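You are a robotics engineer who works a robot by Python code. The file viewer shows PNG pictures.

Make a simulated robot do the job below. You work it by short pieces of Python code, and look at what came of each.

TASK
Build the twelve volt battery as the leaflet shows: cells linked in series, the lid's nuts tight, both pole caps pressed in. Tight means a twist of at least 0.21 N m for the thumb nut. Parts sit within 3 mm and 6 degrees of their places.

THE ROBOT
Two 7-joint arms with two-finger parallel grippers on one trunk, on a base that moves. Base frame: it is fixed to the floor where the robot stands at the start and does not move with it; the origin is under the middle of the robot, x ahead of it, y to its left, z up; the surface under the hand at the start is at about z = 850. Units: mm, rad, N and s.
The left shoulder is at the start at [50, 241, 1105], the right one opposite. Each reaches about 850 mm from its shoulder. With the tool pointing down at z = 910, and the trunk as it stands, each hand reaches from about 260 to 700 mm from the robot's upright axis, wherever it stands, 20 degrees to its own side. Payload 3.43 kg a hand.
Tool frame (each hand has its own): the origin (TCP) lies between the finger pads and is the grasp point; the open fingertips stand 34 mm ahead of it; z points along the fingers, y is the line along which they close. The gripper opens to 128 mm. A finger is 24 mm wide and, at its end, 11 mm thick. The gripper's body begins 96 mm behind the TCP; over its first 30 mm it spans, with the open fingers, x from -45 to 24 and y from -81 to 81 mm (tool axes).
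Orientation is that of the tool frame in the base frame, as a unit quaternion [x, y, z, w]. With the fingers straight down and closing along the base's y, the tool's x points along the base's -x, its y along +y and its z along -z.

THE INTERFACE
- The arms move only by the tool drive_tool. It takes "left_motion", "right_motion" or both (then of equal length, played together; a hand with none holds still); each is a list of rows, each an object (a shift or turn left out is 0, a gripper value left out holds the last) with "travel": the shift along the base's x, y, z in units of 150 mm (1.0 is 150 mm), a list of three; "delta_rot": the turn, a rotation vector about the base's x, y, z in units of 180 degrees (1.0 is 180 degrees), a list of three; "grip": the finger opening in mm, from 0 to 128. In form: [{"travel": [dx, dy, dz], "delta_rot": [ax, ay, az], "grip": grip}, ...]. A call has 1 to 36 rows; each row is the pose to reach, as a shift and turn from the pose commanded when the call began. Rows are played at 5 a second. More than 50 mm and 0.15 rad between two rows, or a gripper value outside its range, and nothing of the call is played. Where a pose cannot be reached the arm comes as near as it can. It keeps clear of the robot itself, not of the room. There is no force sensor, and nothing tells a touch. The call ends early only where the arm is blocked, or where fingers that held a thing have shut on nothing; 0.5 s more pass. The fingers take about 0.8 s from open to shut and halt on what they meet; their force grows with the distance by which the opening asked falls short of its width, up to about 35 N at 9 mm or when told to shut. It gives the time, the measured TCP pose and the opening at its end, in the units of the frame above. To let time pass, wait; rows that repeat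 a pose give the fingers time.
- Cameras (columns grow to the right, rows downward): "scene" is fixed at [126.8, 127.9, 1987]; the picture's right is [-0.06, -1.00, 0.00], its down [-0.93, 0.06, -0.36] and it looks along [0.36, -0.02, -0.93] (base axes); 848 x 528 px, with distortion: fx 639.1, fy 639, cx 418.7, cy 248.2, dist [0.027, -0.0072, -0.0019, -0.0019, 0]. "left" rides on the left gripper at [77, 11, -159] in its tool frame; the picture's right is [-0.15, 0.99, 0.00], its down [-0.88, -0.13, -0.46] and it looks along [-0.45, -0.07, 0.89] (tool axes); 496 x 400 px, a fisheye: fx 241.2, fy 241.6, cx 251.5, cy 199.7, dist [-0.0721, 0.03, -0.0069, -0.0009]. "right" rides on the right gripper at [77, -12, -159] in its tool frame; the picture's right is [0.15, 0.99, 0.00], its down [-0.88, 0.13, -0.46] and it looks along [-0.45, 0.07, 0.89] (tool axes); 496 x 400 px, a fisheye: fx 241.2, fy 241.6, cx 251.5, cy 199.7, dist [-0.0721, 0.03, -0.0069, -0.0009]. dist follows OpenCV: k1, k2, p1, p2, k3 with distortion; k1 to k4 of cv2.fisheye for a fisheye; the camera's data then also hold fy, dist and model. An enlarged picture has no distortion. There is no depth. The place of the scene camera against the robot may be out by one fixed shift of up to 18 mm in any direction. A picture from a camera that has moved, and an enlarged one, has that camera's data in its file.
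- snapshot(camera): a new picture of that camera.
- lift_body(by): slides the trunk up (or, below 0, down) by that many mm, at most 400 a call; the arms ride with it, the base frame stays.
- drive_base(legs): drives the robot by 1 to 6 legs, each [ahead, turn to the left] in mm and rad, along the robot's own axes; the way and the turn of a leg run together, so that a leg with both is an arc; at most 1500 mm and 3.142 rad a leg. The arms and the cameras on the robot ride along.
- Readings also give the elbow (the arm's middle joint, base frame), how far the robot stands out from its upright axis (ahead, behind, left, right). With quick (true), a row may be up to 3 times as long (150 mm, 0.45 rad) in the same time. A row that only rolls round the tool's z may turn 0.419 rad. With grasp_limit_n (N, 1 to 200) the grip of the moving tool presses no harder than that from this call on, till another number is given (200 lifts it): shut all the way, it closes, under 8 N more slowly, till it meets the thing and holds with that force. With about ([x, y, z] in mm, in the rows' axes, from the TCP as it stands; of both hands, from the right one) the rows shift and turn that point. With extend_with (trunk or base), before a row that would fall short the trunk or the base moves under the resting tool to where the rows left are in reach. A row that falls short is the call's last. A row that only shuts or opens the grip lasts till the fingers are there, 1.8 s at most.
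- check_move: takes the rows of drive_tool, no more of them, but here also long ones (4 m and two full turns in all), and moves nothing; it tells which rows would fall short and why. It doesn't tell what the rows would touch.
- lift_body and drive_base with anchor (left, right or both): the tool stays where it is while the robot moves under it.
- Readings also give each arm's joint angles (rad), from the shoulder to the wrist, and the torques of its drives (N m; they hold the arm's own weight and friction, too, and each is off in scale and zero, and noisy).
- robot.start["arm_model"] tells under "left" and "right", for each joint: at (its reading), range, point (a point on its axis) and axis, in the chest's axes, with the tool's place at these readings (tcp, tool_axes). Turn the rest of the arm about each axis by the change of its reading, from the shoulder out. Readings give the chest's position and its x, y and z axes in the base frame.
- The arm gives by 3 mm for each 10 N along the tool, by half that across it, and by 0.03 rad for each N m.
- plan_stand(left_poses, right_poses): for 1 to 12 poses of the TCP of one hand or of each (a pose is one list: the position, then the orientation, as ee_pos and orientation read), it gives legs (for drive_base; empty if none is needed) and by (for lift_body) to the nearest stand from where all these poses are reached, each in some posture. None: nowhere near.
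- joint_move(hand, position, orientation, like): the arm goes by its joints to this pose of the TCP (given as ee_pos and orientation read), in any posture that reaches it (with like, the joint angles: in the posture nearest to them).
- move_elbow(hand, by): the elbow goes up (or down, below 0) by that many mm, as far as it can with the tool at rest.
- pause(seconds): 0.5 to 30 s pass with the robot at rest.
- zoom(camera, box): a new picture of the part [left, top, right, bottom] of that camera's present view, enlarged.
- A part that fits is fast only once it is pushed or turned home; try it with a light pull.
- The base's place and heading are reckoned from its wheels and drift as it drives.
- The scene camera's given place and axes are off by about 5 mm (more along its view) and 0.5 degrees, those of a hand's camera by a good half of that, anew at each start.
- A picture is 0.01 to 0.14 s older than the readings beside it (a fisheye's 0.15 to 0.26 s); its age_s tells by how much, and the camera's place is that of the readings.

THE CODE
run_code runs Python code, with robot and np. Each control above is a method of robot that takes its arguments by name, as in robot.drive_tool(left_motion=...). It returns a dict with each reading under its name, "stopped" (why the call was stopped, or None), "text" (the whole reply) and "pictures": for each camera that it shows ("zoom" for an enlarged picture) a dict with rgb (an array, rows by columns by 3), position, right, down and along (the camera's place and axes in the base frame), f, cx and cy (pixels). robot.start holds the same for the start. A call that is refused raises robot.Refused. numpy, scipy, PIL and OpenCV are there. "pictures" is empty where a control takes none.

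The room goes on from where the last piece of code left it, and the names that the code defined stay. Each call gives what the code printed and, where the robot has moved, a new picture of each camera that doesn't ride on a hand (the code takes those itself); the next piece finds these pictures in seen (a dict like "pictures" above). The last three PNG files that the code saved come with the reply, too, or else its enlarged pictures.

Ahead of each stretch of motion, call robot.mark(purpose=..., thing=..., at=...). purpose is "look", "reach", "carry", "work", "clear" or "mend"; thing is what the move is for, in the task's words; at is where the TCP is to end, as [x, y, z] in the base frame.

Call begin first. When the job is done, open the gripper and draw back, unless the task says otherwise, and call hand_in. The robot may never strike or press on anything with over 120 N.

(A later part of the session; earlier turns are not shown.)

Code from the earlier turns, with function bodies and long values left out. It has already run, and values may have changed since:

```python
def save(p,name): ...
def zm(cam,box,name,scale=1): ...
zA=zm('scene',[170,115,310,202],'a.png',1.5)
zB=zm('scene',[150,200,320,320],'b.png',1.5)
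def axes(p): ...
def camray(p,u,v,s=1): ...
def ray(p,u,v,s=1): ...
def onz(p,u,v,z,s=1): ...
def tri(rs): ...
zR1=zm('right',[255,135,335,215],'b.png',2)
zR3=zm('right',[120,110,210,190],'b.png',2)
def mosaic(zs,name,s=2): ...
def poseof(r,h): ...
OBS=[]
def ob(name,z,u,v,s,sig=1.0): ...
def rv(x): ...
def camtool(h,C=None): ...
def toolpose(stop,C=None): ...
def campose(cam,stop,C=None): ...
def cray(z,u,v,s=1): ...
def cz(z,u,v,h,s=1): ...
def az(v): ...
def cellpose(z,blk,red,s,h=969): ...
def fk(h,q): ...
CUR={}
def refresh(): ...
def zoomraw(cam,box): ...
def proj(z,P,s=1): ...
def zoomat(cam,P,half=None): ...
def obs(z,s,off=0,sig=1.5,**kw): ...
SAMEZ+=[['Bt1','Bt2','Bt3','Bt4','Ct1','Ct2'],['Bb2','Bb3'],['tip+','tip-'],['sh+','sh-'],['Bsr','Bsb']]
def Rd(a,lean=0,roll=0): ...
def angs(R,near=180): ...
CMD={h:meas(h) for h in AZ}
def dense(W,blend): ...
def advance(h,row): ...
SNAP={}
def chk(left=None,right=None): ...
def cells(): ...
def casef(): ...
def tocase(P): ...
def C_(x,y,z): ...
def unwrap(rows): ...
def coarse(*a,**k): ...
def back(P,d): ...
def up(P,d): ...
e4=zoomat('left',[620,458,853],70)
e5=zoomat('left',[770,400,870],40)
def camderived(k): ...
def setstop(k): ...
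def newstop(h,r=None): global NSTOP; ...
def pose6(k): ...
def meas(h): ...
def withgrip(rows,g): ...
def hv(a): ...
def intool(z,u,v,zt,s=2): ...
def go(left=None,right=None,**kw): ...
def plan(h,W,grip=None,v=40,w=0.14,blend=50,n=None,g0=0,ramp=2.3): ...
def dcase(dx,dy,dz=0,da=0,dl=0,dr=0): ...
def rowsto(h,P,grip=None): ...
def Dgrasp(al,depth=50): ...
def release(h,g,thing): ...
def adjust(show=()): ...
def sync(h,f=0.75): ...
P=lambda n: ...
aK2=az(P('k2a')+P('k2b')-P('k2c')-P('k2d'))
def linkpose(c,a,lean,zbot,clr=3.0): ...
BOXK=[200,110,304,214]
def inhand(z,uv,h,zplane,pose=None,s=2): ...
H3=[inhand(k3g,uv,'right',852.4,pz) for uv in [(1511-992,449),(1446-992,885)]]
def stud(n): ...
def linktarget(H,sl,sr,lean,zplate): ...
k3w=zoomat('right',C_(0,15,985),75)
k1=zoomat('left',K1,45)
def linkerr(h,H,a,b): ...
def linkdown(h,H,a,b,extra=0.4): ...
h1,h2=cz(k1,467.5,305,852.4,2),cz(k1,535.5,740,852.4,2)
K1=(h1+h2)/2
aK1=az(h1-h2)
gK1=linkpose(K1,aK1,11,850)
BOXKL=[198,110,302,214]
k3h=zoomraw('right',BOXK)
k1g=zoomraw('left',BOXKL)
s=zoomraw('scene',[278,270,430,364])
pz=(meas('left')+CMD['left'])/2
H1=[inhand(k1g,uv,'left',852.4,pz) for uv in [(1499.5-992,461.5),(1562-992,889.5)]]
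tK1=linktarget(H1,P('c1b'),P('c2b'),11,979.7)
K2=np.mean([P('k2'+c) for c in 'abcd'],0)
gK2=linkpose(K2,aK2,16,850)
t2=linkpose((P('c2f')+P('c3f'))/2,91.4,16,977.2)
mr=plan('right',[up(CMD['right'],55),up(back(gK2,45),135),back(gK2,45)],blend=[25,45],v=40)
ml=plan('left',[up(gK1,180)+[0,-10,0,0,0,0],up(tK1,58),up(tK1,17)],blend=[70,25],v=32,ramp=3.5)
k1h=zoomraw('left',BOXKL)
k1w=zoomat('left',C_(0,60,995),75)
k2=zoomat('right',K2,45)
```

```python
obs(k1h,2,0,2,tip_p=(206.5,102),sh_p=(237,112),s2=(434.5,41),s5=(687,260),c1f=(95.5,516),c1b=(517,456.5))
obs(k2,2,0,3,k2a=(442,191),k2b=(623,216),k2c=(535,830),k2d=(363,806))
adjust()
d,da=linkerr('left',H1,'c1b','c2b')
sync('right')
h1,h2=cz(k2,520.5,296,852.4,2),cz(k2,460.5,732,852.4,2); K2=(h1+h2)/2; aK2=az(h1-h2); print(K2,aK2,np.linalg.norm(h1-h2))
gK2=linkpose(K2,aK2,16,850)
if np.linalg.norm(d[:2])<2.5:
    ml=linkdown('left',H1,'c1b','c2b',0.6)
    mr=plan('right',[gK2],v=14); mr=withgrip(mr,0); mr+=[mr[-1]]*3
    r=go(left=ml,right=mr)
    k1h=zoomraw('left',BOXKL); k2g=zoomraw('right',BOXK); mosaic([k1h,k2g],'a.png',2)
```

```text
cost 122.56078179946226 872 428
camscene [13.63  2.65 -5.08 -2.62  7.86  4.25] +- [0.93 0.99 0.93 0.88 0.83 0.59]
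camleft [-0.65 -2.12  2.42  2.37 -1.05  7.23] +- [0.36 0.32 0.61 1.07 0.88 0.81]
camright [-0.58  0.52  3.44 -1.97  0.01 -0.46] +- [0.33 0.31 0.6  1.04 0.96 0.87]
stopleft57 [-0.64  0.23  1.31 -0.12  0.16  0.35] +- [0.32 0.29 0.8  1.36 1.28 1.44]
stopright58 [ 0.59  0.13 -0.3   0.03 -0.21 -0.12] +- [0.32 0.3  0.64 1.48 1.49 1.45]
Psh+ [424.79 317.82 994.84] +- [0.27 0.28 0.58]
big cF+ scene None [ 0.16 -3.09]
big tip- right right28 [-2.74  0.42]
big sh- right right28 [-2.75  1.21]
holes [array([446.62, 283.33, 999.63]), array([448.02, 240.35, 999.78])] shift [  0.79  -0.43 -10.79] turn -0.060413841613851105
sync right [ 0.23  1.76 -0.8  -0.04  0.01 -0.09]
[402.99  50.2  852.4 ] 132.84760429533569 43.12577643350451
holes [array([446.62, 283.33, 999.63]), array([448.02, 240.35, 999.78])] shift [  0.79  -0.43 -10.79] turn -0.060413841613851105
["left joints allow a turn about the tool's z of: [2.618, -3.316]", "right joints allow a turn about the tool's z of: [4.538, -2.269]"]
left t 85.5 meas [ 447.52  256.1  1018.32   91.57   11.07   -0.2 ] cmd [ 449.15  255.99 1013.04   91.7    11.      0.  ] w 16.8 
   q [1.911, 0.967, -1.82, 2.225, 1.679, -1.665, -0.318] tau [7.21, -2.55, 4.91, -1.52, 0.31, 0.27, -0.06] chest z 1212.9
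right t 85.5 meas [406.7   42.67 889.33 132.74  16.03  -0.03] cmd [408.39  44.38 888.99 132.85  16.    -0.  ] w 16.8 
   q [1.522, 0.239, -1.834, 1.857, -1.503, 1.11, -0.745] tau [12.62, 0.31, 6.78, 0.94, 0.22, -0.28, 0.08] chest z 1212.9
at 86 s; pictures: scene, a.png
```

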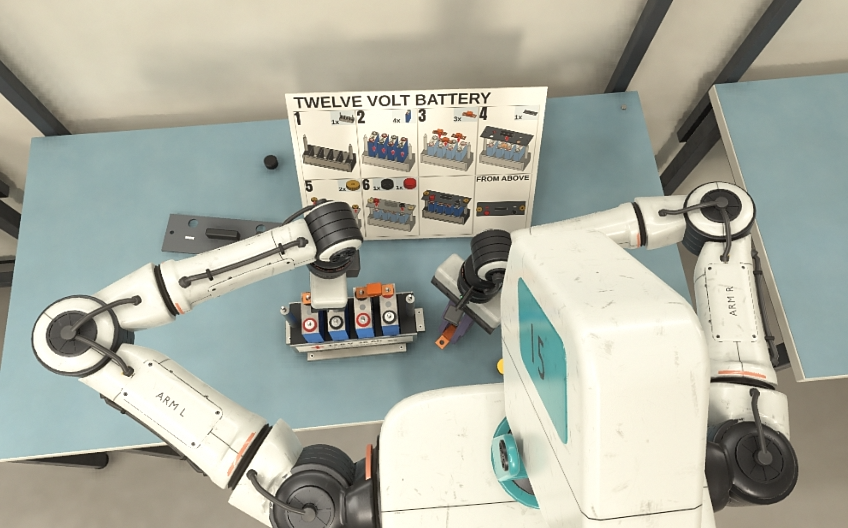

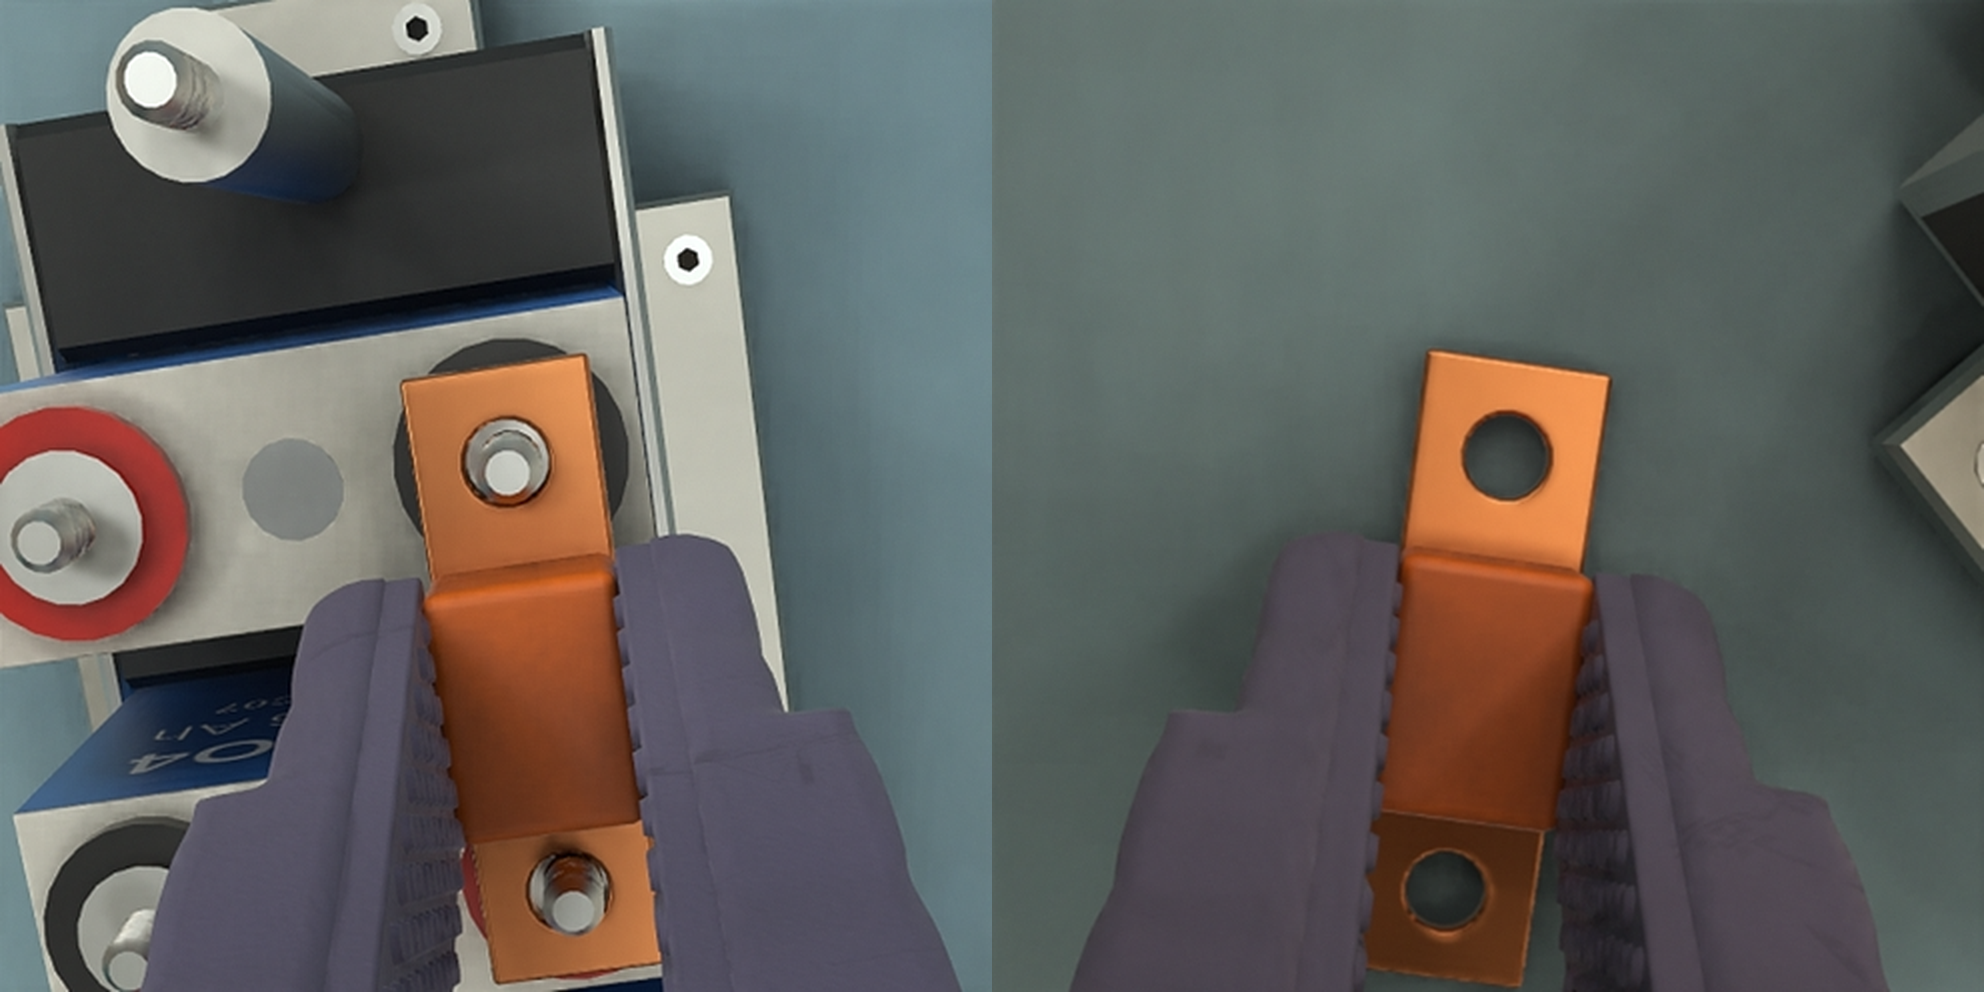

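```python
pz=(meas('right')+CMD['right'])/2
H2=[inhand(k2g,uv,'right',852.4,pz) for uv in [(1506.5-992,455.5),(1445-992,889)]]; print(H2,np.linalg.norm(H2[0]-H2[1]))
tK2=linktarget(H2,P('c2f'),P('c3f'),16,979.7); print(tK2)
LID=(P('lidh+')+P('lidh-'))/2; aL=az(P('lidh-')-P('lidh+')); print(LID,aL,np.linalg.norm(P('lidh-')-P('lidh+')))
print('handle top',tri([cray(zB,549,209,1.5),cray(e4,1467-992,562,2)]))
gL=np.r_[LID[:2],LID[2]+3+34,aL,0,0]
release('left',36,'link on cells 1 and 2')
ml=plan('left',[up(CMD['left'],58),up(gL,165)+[-15,0,0,0,0,0],up(gL,48)],blend=[22,70],v=42)
mr=plan('right',[up(gK2,182),up(tK2,58),up(tK2,16)],blend=[22,25],v=26,ramp=3.5)
chk(left=ml,right=mr)
for x in mr[5:]: print(np.round(CMD['right'][:3]+150*np.array(x['travel'])),end=' ')
robot.mark(purpose='carry',thing='link to the front poles of cells 2 and 3',at=tK2[:3].tolist())
r=go(left=ml,right=mr)
k2h=zoomraw('right',BOXK); k2w=zoomat('right',C_(0,60,995),75); mosaic([k2h,k2w],'a.png',2)
l1=zoomat('left',LID+[0,0,10],60); l2=zoomat('left',P('lidh-')-20*hv(aL),60); mosaic([l1,l2],'b.png',2)
mosaic([SNAP['left']],'c.png',2)
```

```text
[array([18.4 , -0.21, 43.53]), array([-22.85,  -0.24,  31.68])] 42.92107307021872
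[ 405.82  209.05 1016.46   91.44   16.      0.  ]
[617.84 457.74 853.77] 80.9761393967033 200.25660562577
handle top (array([619.72, 457.92, 871.79]), [0.89, 0.89])
["left joints allow a turn about the tool's z of: [2.618, -3.316]"]
left t 86.3 meas [ 447.36  255.66 1014.89   91.56   11.09   -0.18] cmd [ 449.15  255.99 1013.04   91.7    11.      0.  ] w 36.0 
   q [1.906, 0.967, -1.826, 2.227, 1.672, -1.66, -0.316] tau [9.61, -1.76, 6.35, -1.45, 0.16, -0.31, -0.04] chest z 1212.8
17 every row is in reach
[ 408.   44. 1010.] [ 408.   44. 1036.] [ 408.   47. 1061.] [ 408.   69. 1072.] [ 408.   95. 1072.] [ 407.  120. 1073.] [ 407.  146. 1073.] [ 406.  172. 1074.] [ 406.  197. 1072.] [ 406.  209. 1054.] [ 406.  209. 1040.] [ 406.  209. 1032.] ["left joints allow a turn about the tool's z of: [1.396, -4.538]", "right joints allow a turn about the tool's z of: [1.745, -3.142]"]
left t 90.1 meas [615.8  457.11 941.35  81.24   0.13   0.02] cmd [617.84 457.74 938.77  80.98   0.    -0.  ] w 36.0 
   q [1.662, 1.028, -1.841, 1.244, 1.677, -1.407, -1.524] tau [11.88, -1.97, 7.23, -1.84, 0.21, -0.07, -0.08] chest z 1213.2
right t 90.1 meas [ 405.45  207.48 1031.59   91.66   15.97   -0.04] cmd [ 405.82  209.05 1032.46   91.44   16.      0.  ] w 16.8 
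   q [1.89, -0.222, -1.691, 1.536, -1.283, 1.122, 0.122] tau [11.09, 3.58, 6.89, -1.87, 0.06, -0.39, -0.08] chest z 1213.2
at 90 s; pictures: scene, a.png, b.png, c.png
```

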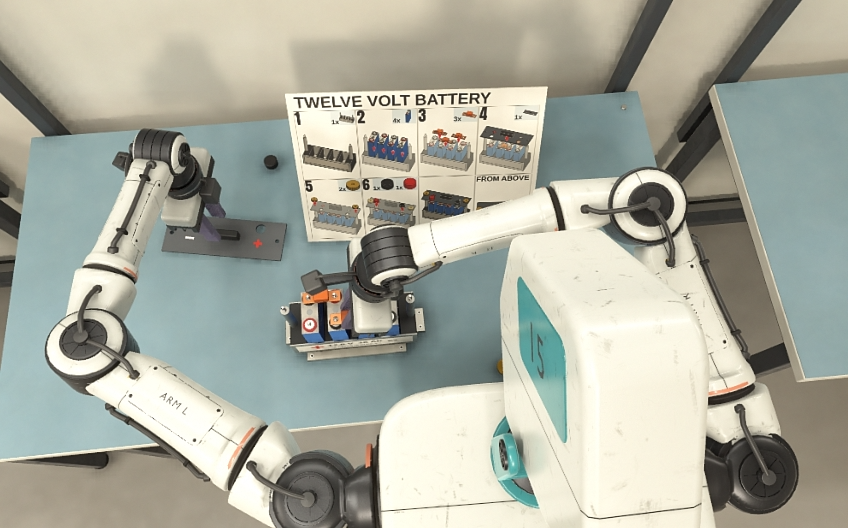

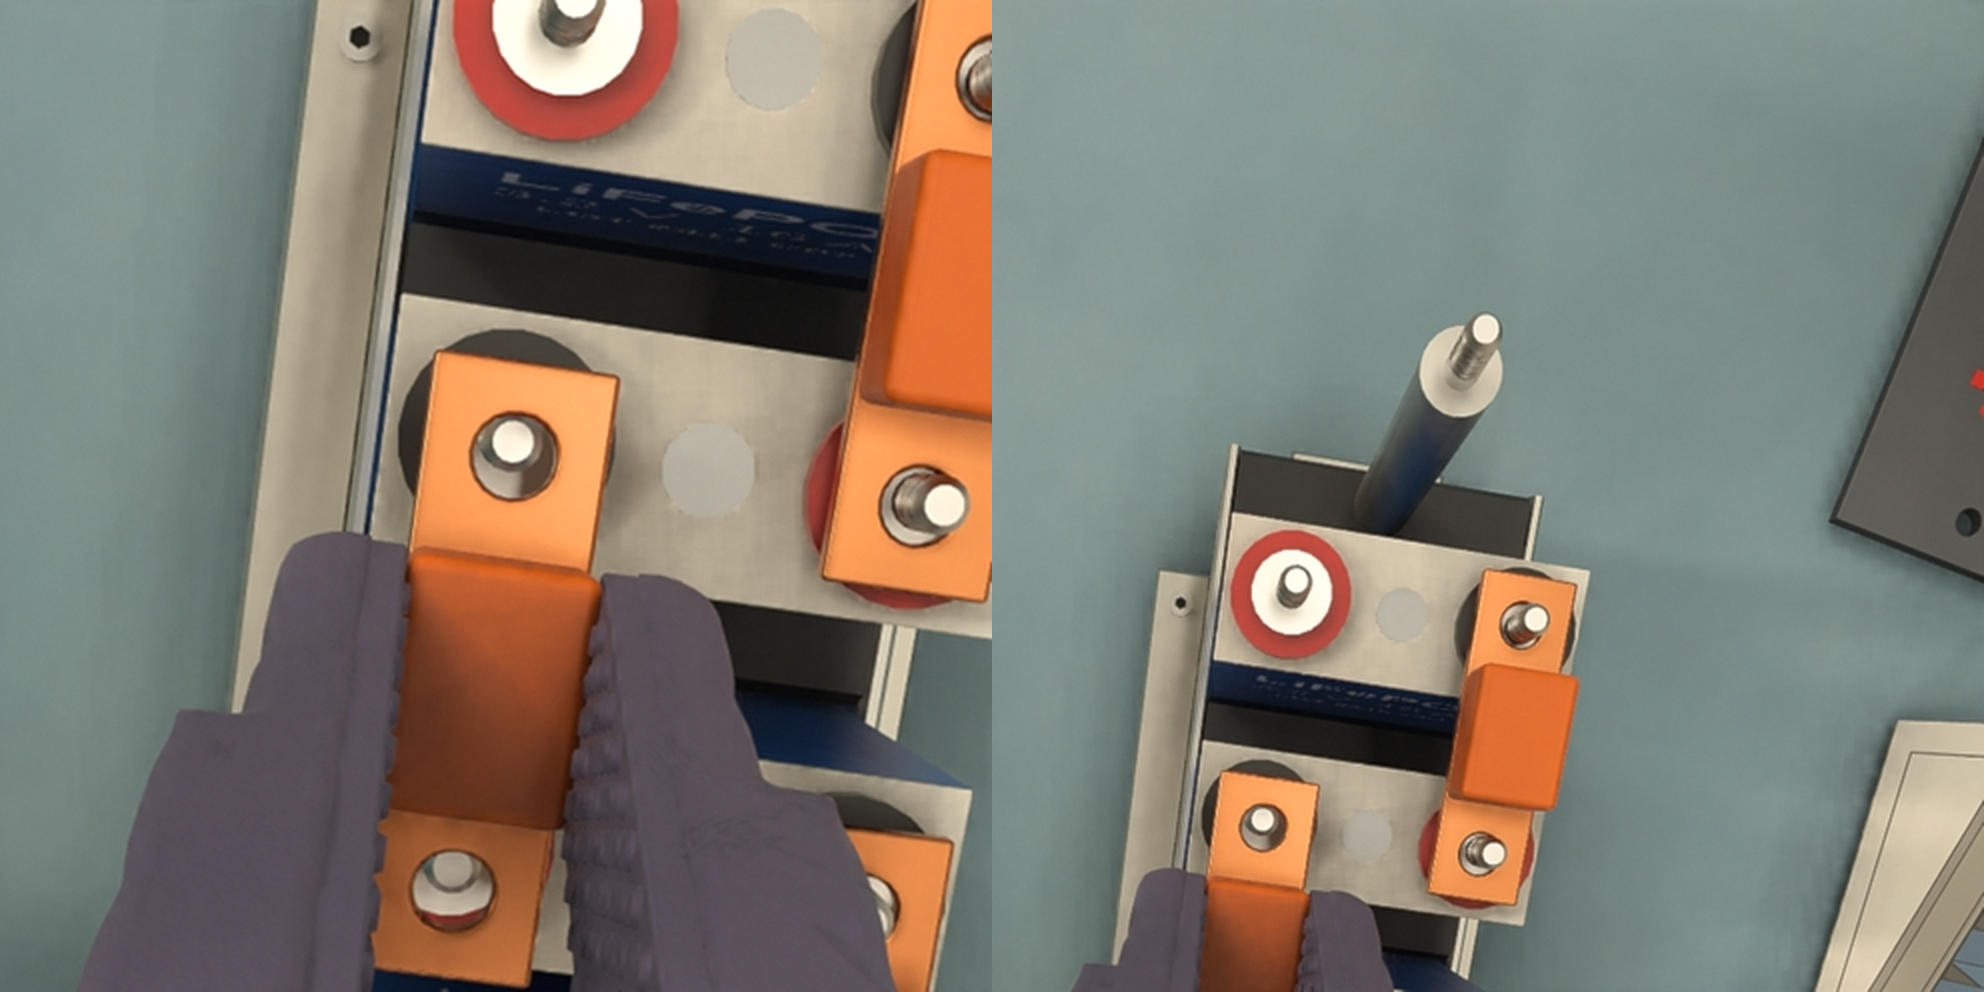

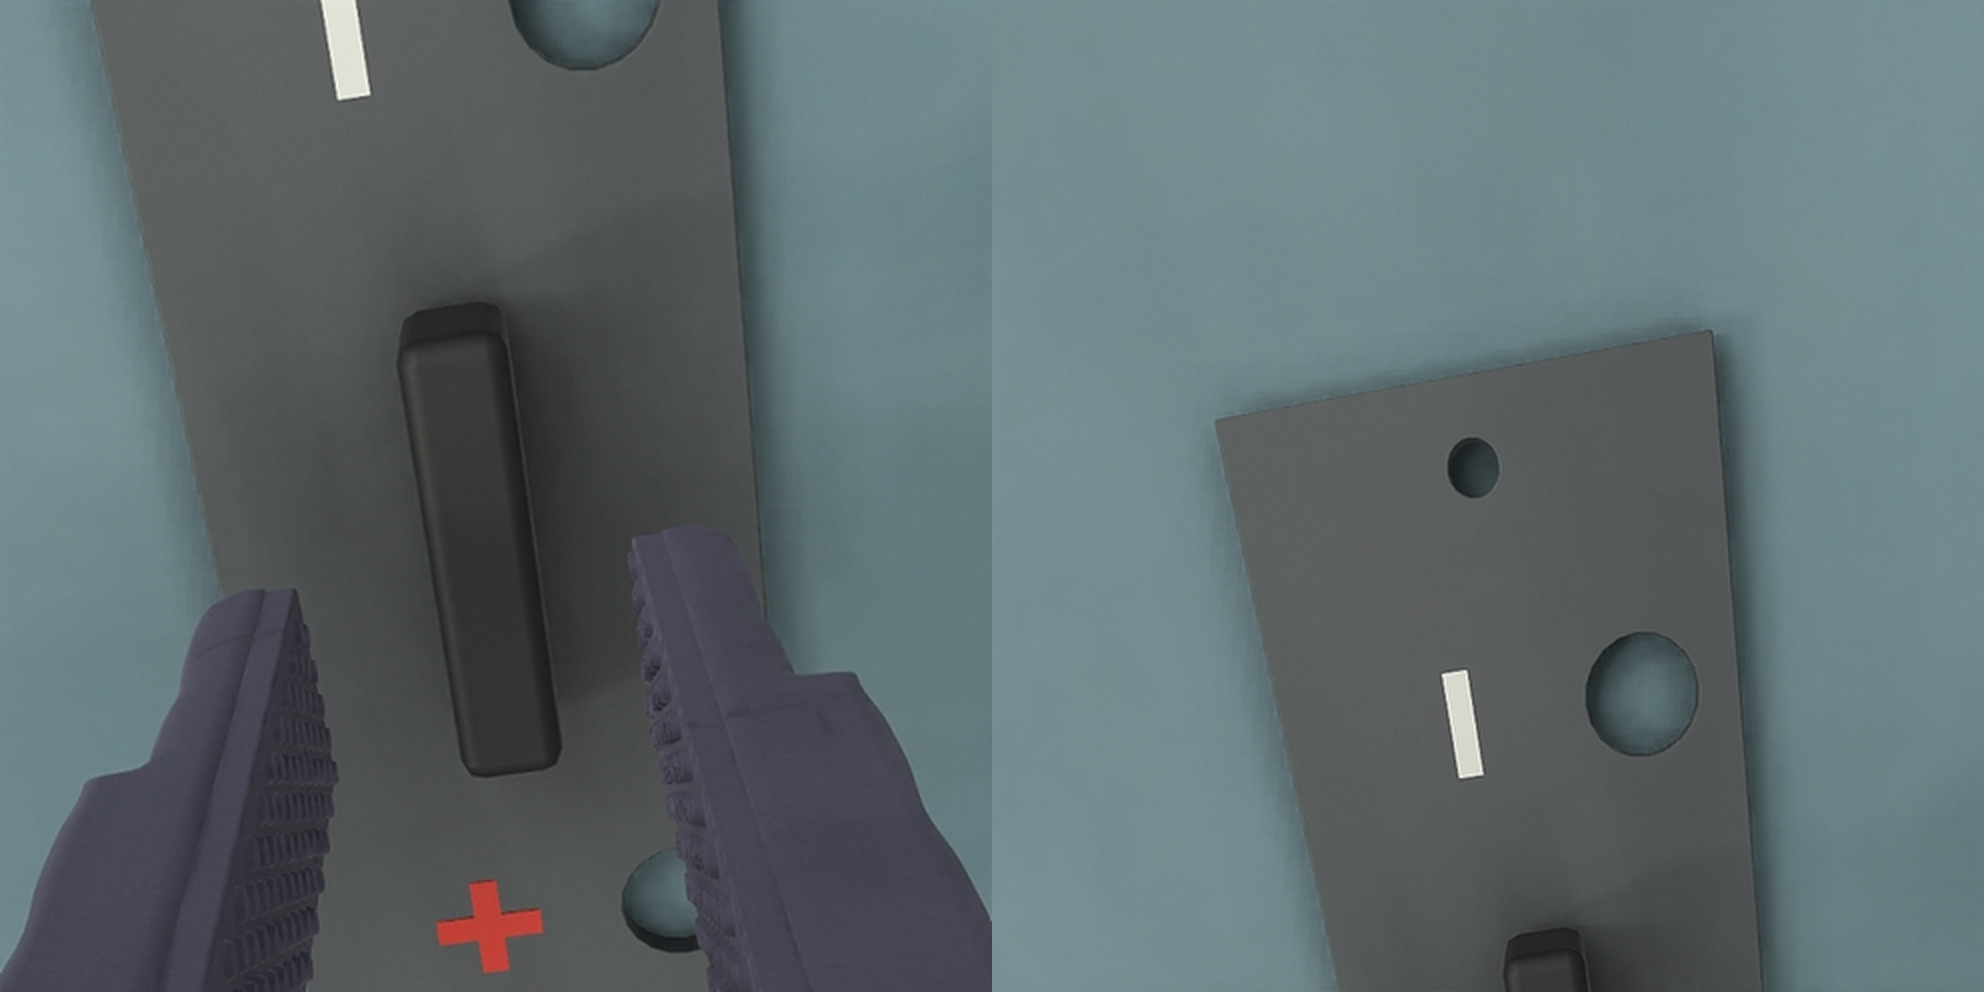

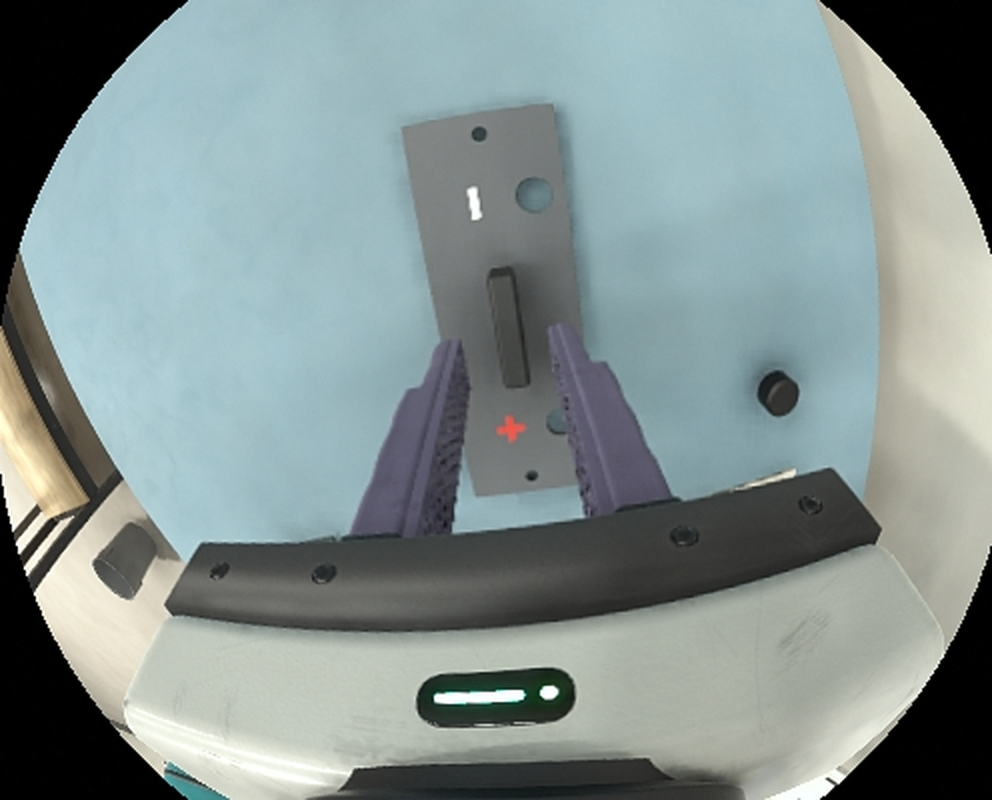

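```python
obs(k2h,2,0,2,scr_p=(360,37),c2f=(512.5,440.5),c2b=(943,506.5),c3f=(453,865))
obs(k2w,2,992,2,tip_p=(1484.5,329),c1f=(1295.5,579.5),c1b=(1533.5,618.5))
obs(l2,2,992,2,lidh_m=(1473.5,467.5),lid4=(1215,421),lid3=(1713,330),lidH_m=(1642,693.5))
obs(l1,2,0,2,plus=(489.5,926)); obs(zB,1.5,plus=(782.5,286),lid3=(213,91),lidH_m=(361,153.5),lidH_p=(801,190)); obs(e4,2,992,plus=(1253.5,590),lidH_m=(1676.5,534),lidH_p=(1287,671))
SAMEZ[1]+=['lid3','lidH-','lidH+']
adjust(['lidh+','lidh-','lidH+','lidH-'])
d,da=linkerr('right',H2,'c2f','c3f')
sync('left')
LID=(P('lidh+')+P('lidh-'))/2; aL=az(P('lidh-')-P('lidh+')); gL=np.r_[LID[:2],LID[2]+3+34,aL,0,0]
print('hole d',np.linalg.norm(cz(l2,1448-992,468,LID[2],2)-cz(l2,1499-992,467,LID[2],2)),np.linalg.norm(cz(l2,1586-992,697,LID[2],2)-cz(l2,1698-992,690,LID[2],2)))
bc=zoomat('left',[770,371,860],40); mosaic([bc],'c.png',2)
if np.linalg.norm(d[:2])<2.5:
    mr=linkdown('right',H2,'c2f','c3f',0.2)
    ml=plan('left',[gL],v=14); ml=withgrip(ml,0); ml+=[ml[-1]]*4
    r=go(left=ml,right=mr)
    BOXL=[185,10,295,120]
    k2h=zoomraw('right',BOXK); lg=zoomraw('left',BOXL); mosaic([k2h,lg],'a.png',2)
    sl=zoomat('scene',LID,75); mosaic([sl],'b.png',2)
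```

```text
cost 131.15741302853274 925 452
camscene [13.49  2.99 -5.31 -2.46  8.14  4.07] +- [0.9  0.95 0.92 0.86 0.79 0.57]
camleft [-0.54 -2.1   2.49  2.18 -1.05  7.27] +- [0.35 0.31 0.6  1.06 0.87 0.8 ]
camright [-0.46  0.51  3.34 -1.96  0.05 -0.55] +- [0.32 0.3  0.59 1.01 0.94 0.85]
stopright64 [ 0.36  0.47  1.52  0.69  0.26 -0.15] +- [0.28 0.27 0.55 1.36 1.33 1.31]
stopleft63 [ 0.59  0.3  -0.65 -0.07 -0.25 -0.46] +- [0.41 0.41 0.66 1.47 1.49 1.38]
PlidH+ [628.95 390.41 854.17] +- [0.49 0.45 0.73]
PlidH- [649.15 517.67 854.17] +- [0.46 0.45 0.73]
Plidh+ [601.87 358.76 854.18] +- [0.45 0.41 0.72]
Plidh- [633.09 556.22 854.21] +- [0.44 0.48 0.72]
big cF+ scene None [ 0.09 -3.1 ]
big cF+ left left3 [-1.   -2.55]
big tip- right right28 [-2.74  0.44]
big sh- right right28 [-2.74  1.28]
holes [array([404.76, 237.62, 996.34]), array([405.96, 194.72, 996.36])] shift [-0.06  1.13 -7.38] turn -0.11428585424559401
sync left [-1.45 -0.33  1.93  0.24  0.13  0.01]
hole d 7.894582074561615 18.52718903649897
holes [array([404.76, 237.62, 996.34]), array([405.96, 194.72, 996.36])] shift [-0.06  1.13 -7.38] turn -0.11428585424559401
["left joints allow a turn about the tool's z of: [1.396, -4.538]", "right joints allow a turn about the tool's z of: [1.745, -3.142]"]
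left t 92.2 meas [618.26 457.79 892.28  80.76   0.05   0.06] cmd [617.48 457.49 891.19  81.02   0.    -0.  ] w 13.2 
   q [1.553, 1.0, -1.84, 1.199, 1.665, -1.307, -1.543] tau [11.94, -0.67, 6.6, -1.77, 0.33, -0.08, -0.2] chest z 1213.2
right t 92.2 meas [ 404.41  209.51 1017.97   91.65   16.02   -0.15] cmd [ 405.76  210.17 1015.64   91.33   16.     -0.  ] w 16.8 
   q [1.869, -0.23, -1.717, 1.543, -1.306, 1.094, 0.134] tau [9.94, 2.88, 5.24, -0.98, 0.14, -0.2, 0.04] chest z 1213.2
at 92 s; pictures: scene, c.png, a.png, b.png
```

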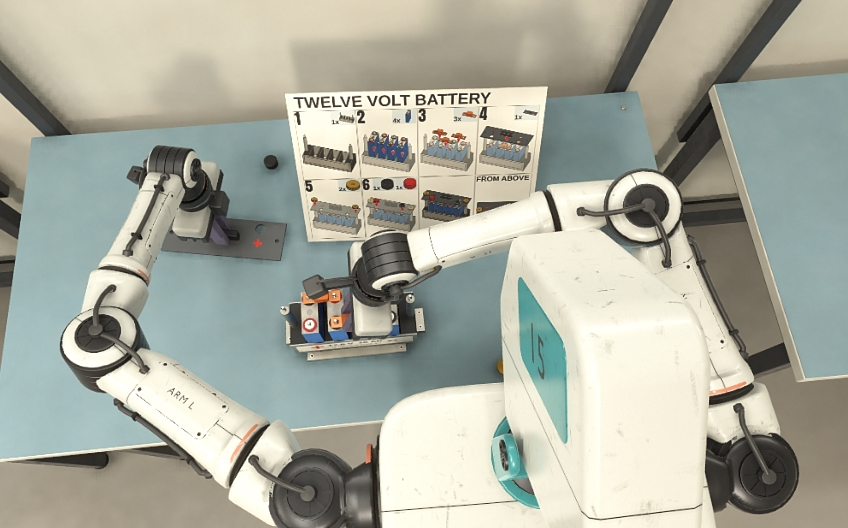

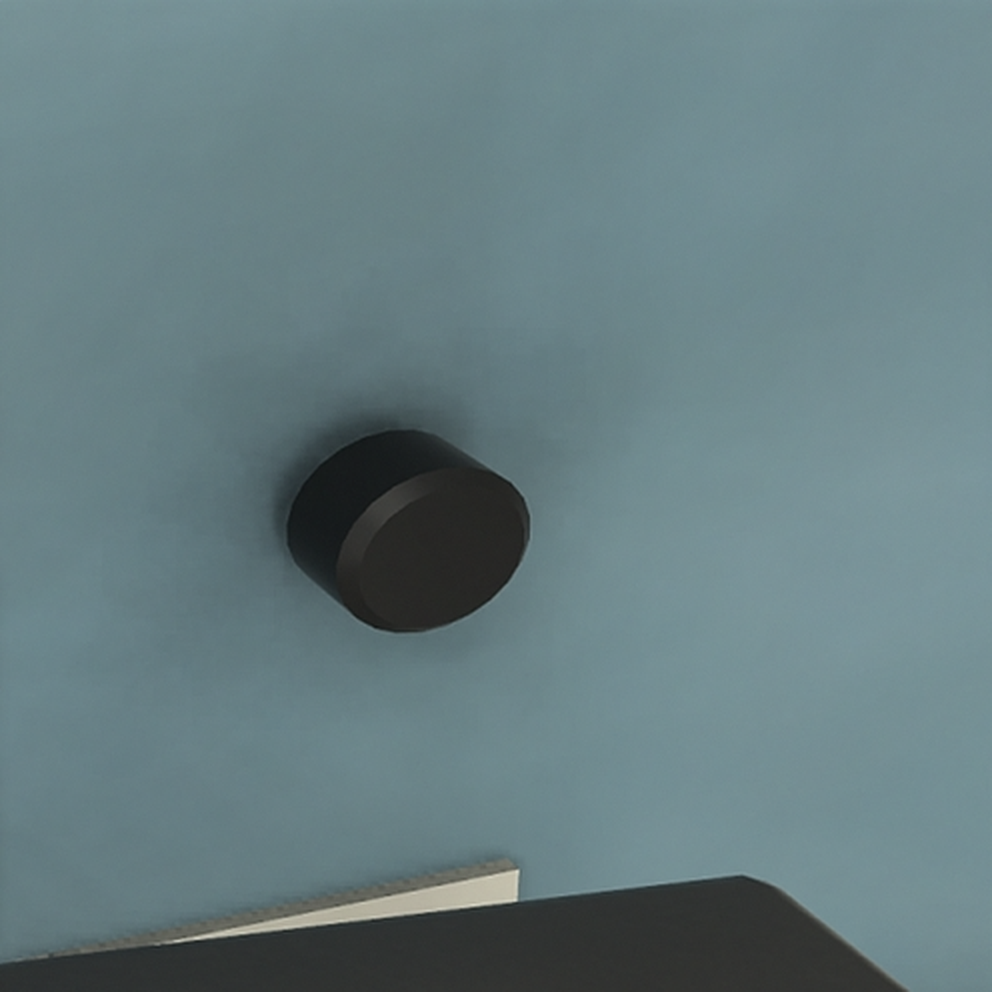

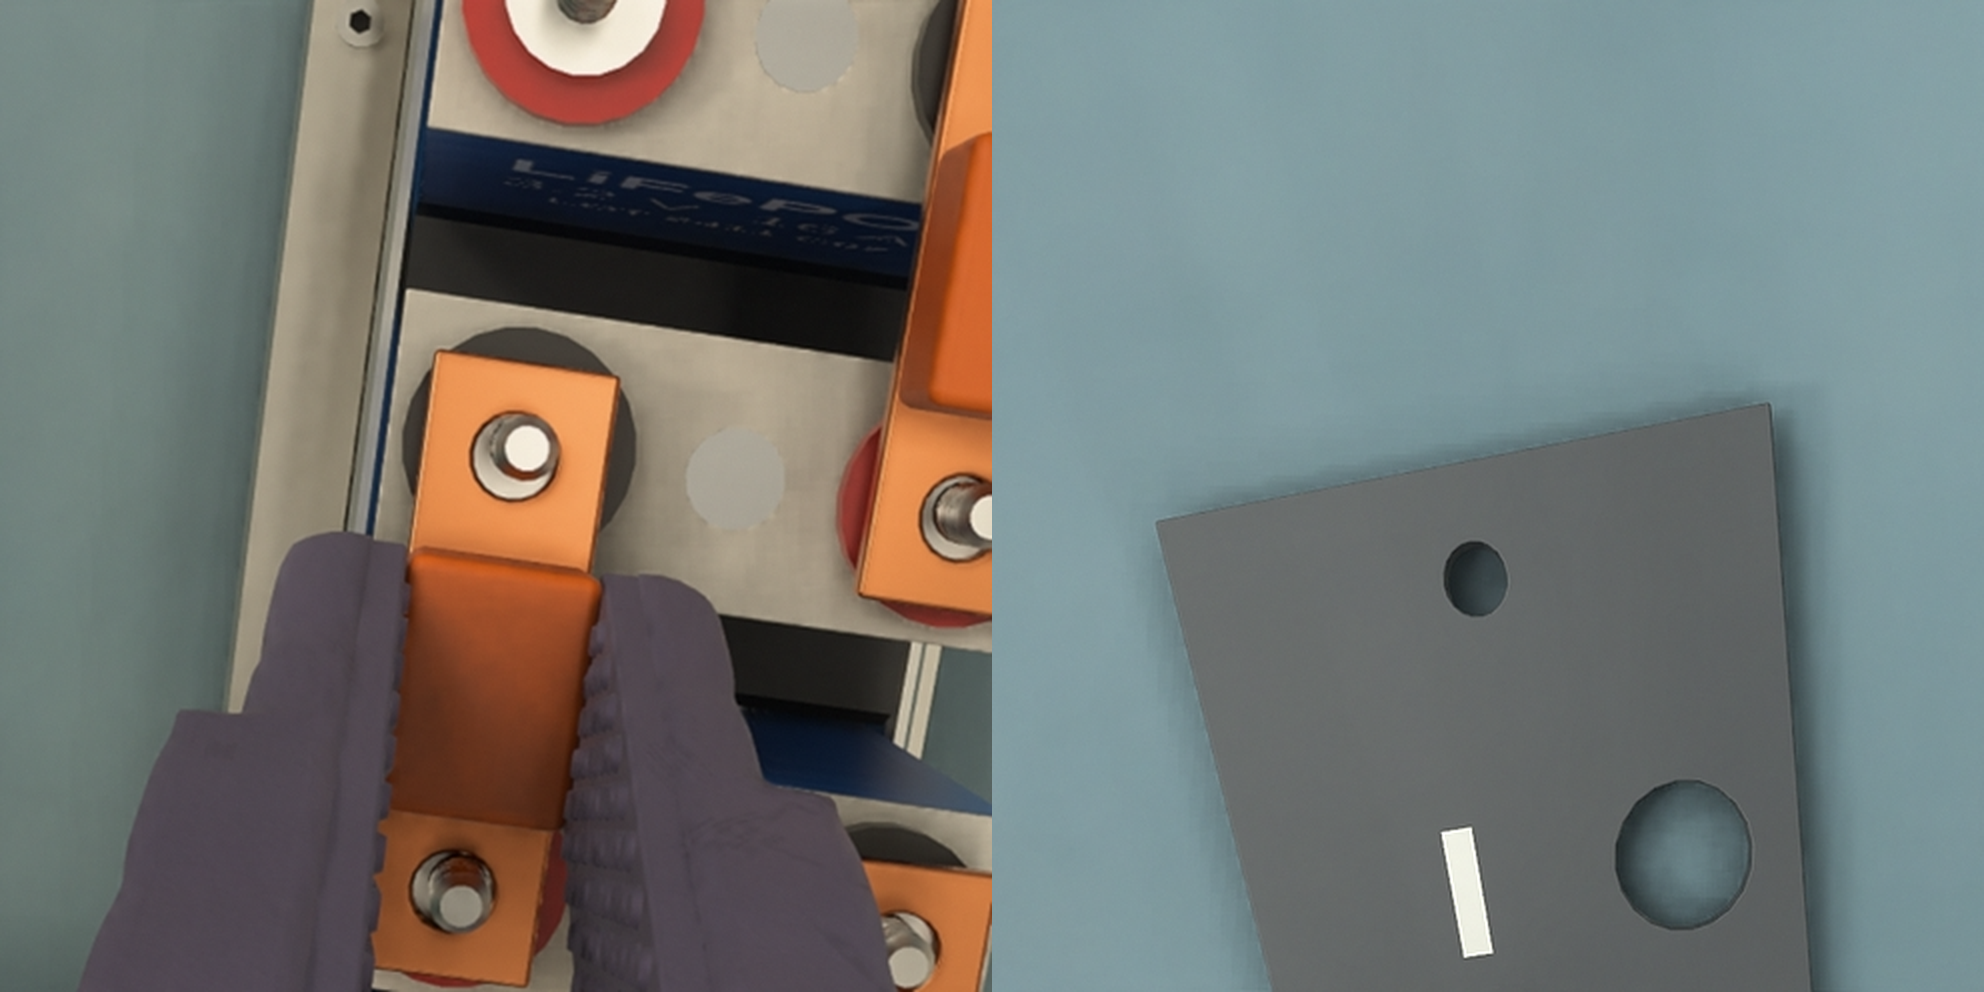

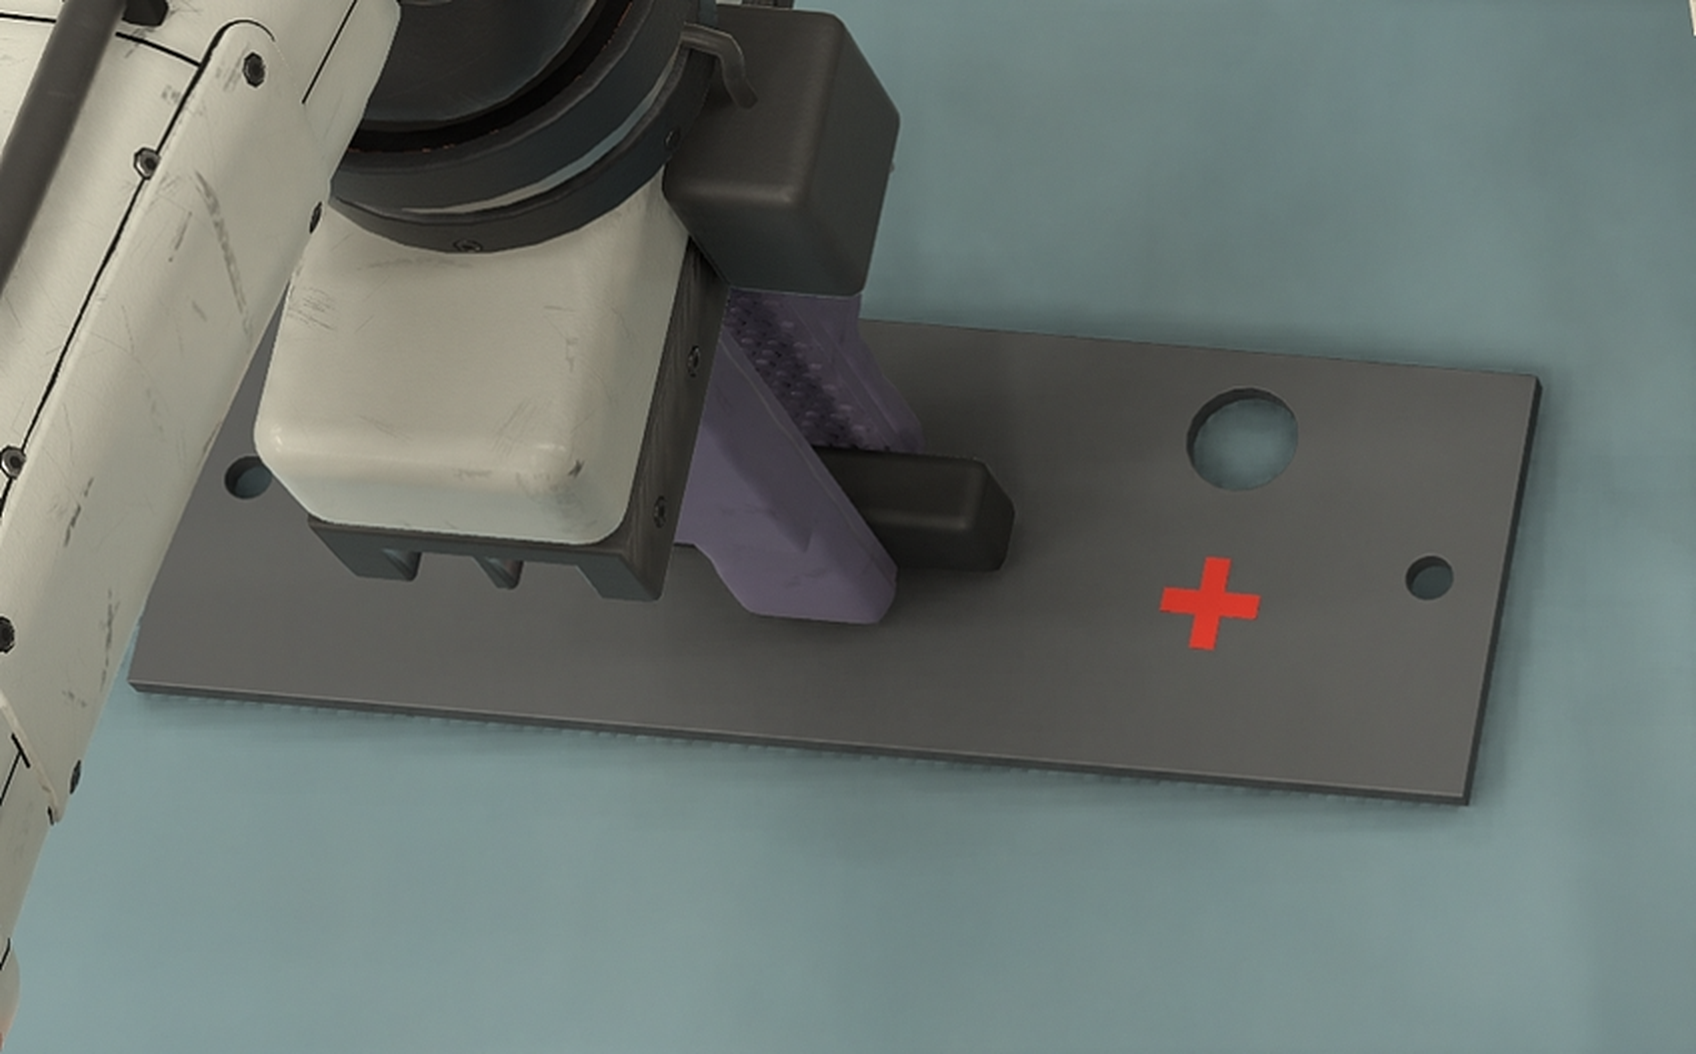

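```python
N1=P('nut1'); N2=cz(zR3,257,480,N1[2],2); print(N1,N2)
print('nut d',np.linalg.norm(cz(zR1,138,299,N1[2],2)-cz(zR1,321,297,N1[2],2)),'hole',np.linalg.norm(cz(zR1,208,299,N1[2],2)-cz(zR1,251,299,N1[2],2)))
BC,res_=tri([cray(zA,905,405,1.5),cray(bc,443,557,2),cray(e5,1329-992,528,2)]); print('black top',BC,res_)
for z_ in (850,852,854,856): print(z_,np.linalg.norm((cz(zA,935,490,z_,1.5)-BC)[:2]),np.linalg.norm((cz(bc,320,467,z_,2)-BC)[:2]),np.linalg.norm((cz(e5,1322-992,426,z_,2)-BC)[:2]))
print('side r',[np.linalg.norm((cz(zA,*q,BC[2]-2,1.5)-BC)[:2]) for q in [(849,425),(964,390)]])
RC=cz(zR3,811,578,BC[2],2); print(RC)
gN2=np.r_[N2[:2],887.5,170,0,0]; tN2=np.r_[P('sh-')[:2],1040,235,0,0]
Lc=coarse('left',[CMD['left']])
chk(right=coarse('right',[up(CMD['right'],55),[420,-250,1040,150],up(gN2,45),gN2,[400,-250,1050,185],up(tN2,40),tN2]+[tN2-[0,0,0,a,0,0] for a in (80,160,240,300,320)]),left=Lc)
```

```text
[334.06 -41.62 865.26] [ 342.94 -310.7   865.26]
nut d 28.809874885185433 hole 6.773681632243351
black top [766.63 370.21 871.66] [0.23, 0.24, 0.44]
850 9.26906823458469 7.082845595352337 8.9073968645384
852 10.428709664641826 8.695416096477897 10.245056660381548
854 11.590174682791423 10.308186458324432 11.588585097987478
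856 12.752965053746108 11.921075565304275 12.936153783060776
side r [np.float64(12.629115868417431), np.float64(12.985395688439533)]
[ 344.99 -195.03  871.66]
12 right hand would fall short: row 3, 4, 5 (row 3: joint 4 at its end (1 is at the shoulder); short by 37.0 mm and 0.087 rad; another posture of the arm reaches the last pose; with extend_with the robot looks for a place from which the rows are in reach)
at 92 s; pictures: scene
```

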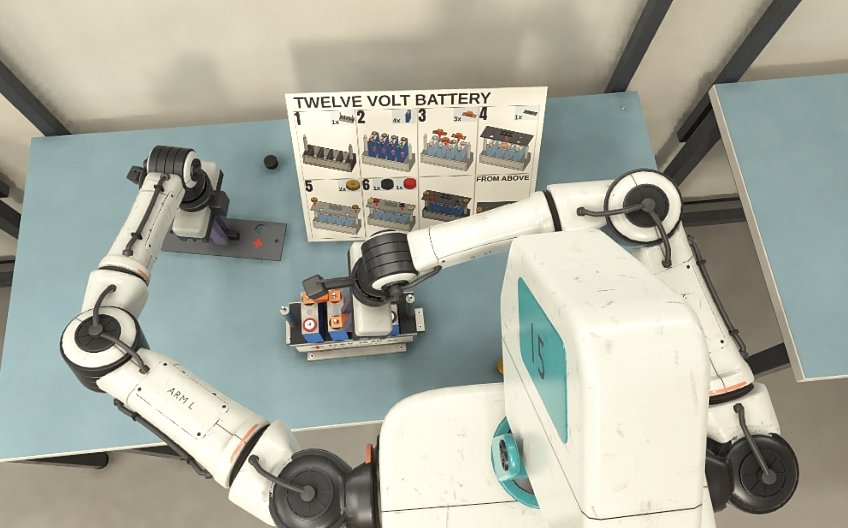

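```python
zl=P('lid1')[2]
obs(sl,2,Mh_p=(1430,577.5),M4=(128,680),M1=(1466,795),M2=(1537,376)); obs(lg,2,992,2,M4=(1156,522))
pz=(meas('left')+CMD['left'])/2
Lt={n:inhand(lg,(u-992,v),'left',zl,pz) for n,(u,v) in dict(h=(1476,578.5),c4=(1156,522),c3=(1770,403),H=(1683.5,854.5)).items()}
OBS[:]=[o for o in OBS if not o['name'].startswith('M')]
print(Lt,np.linalg.norm(Lt['c3']-Lt['c4']),np.linalg.norm(P('lid3')-P('lid4')))
Mp=cz(sl,1430,577.5,zl,2); M4=cz(sl,128,680,zl,2); M1=cz(sl,1466,795,zl,2); print(Mp-P('lidh+'),M4-P('lid4'),M1-P('lid1'),az(M4-M1),az(P('lid4')-P('lid1')))
Rg=Rd(*pz[3:]); HL=[Lt['h'],Lt['h']-200*Rg.T@hv(az(M4-M1)-az(P('lid4')-P('lid1'))+aL)]; print(HL)
tL=linktarget(HL,P('sh-'),P('sh+'),0,P('sh-')[2]+4); tL[3]%=360; print(tL)
release('right',44,'link on cells 2 and 3')
wN2=np.r_[N2[0]+65,N2[1],940,170,0,0]
mr=plan('right',[up(CMD['right'],58),[430,-230,1060,150,3],wN2],blend=[22,90],v=42)
ml=plan('left',[up(gL,190)+[-25,5,0,10,0,0],[480,330,1085,205],up(tL,48),up(tL,22)],blend=[70,60,12],v=30,w=0.14,ramp=4)
chk(left=ml,right=mr); print(len(mr))
for x in ml: print(np.round(np.r_[CMD['left'][:3]+150*np.array(x['travel']),CMD['left'][3]+180*x['delta_rot'][2]]),end=' ')
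```

```text
{'h': array([100.87,  -0.17,  37.7 ]), 'c4': array([112.69, -38.2 ,  37.75]), 'c3': array([112.78,  37.91,  37.67]), 'H': array([65.4 , 21.91, 37.64])} 76.11522723807938 75.85661165683604
[ 0.21  0.53 -0.05] [ 1.01  0.73 -0.03] [ 0.55  0.34 -0.  ] 80.84739816024641 80.94854713145236
[array([100.87,  -0.17,  37.7 ]), array([-99.13,  -0.07,  37.61])]
[ 427.02  218.69 1036.55  271.39    0.      0.  ]
["right joints allow a turn about the tool's z of: [1.745, -3.142]"]
right t 93.2 meas [ 405.09  208.7  1015.92   91.68   16.04   -0.11] cmd [ 405.76  210.17 1015.64   91.33   16.      0.  ] w 43.7 
   q [1.868, -0.23, -1.721, 1.545, -1.311, 1.091, 0.136] tau [11.22, 3.53, 6.97, -1.4, 0.06, -0.39, 0.02] chest z 1213.1
32 every row is in reach
17
[617. 458. 898.  81.] [615. 458. 913.  82.] [612. 459. 934.  83.] [608. 459. 963.  85.] [604. 460. 992.  86.] [ 600.  461. 1021.   88.] [ 593.  457. 1048.   94.] [ 584.  449. 1064.  101.] [ 575.  441. 1073.  109.] [ 567.  432. 1078.  117.] [ 559.  423. 1081.  125.] [ 552.  414. 1082.  132.] [ 544.  405. 1083.  140.] [ 536.  396. 1083.  148.] [ 529.  387. 1083.  156.] [ 521.  378. 1084.  164.] [ 513.  369. 1084.  171.] [ 506.  360. 1084.  179.] [ 498.  350. 1084.  187.] [ 491.  340. 1084.  195.] [ 484.  329. 1085.  202.] [ 477.  318. 1085.  210.] [ 470.  307. 1085.  218.] [ 464.  295. 1085.  226.] [ 457.  282. 1085.  234.] [ 451.  269. 1085.  241.] [ 445.  256. 1085.  249.] [ 439.  243. 1085.  257.] [ 432.  230. 1085.  265.] [ 428.  220. 1080.  270.] [ 427.  219. 1066.  271.] [ 427.  219. 1059.  271.]
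at 93 s; pictures: scene
```

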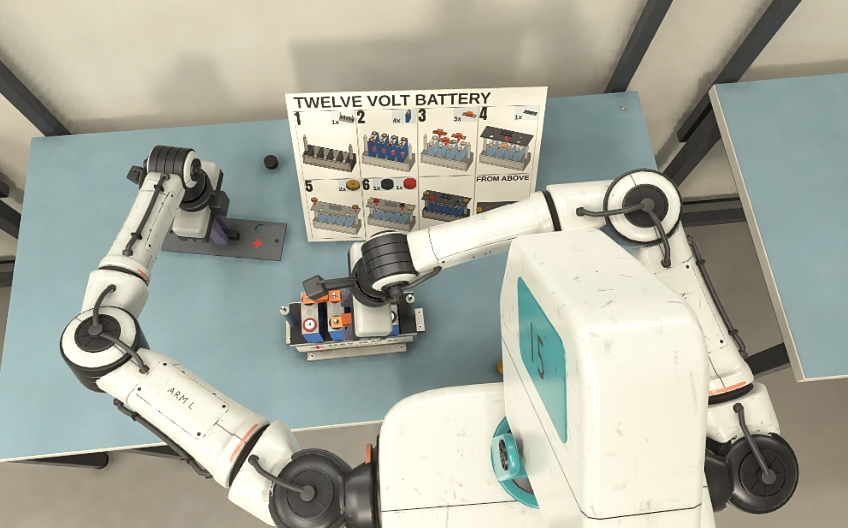

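```python
robot.mark(purpose='carry',thing='lid onto the posts',at=tL[:3].tolist())
r=go(left=ml,right=mr)
lh=zoomraw('left',BOXL); mosaic([lh,SNAP['left']],'a.png',2)
s=zoomraw('scene',[272,270,424,364]); mosaic([s],'b.png',2)
n2=zoomat('right',N2,40); rc=zoomat('right',RC-[0,0,10],40); mosaic([n2,rc],'c.png',2)
```

```text
["left joints allow a turn about the tool's z of: [5.76, -0.175]", "right joints allow a turn about the tool's z of: [4.887, -0.873]"]
left t 100.0 meas [ 427.93  219.44 1056.95  271.17   -0.06    0.01] cmd [ 427.02  218.69 1058.55  271.39    0.     -0.  ] w 13.2 
   q [2.091, 1.014, -1.838, 2.272, 1.892, -1.538, 2.808] tau [8.63, -3.44, 6.59, -3.11, 0.25, -0.02, -0.13] chest z 1212.2
right t 100.0 meas [ 407.33 -311.56  940.7   169.92   -0.14    0.24] cmd [ 407.94 -310.7   940.    170.      0.     -0.  ] w 43.7 
   q [1.635, 1.4, -1.785, 2.351, -1.674, 1.459, -2.011] tau [6.4, 0.51, 5.8, 0.6, 0.09, 0.05, 0.03] chest z 1212.2
at 100 s; pictures: scene, a.png, b.png, c.png
```

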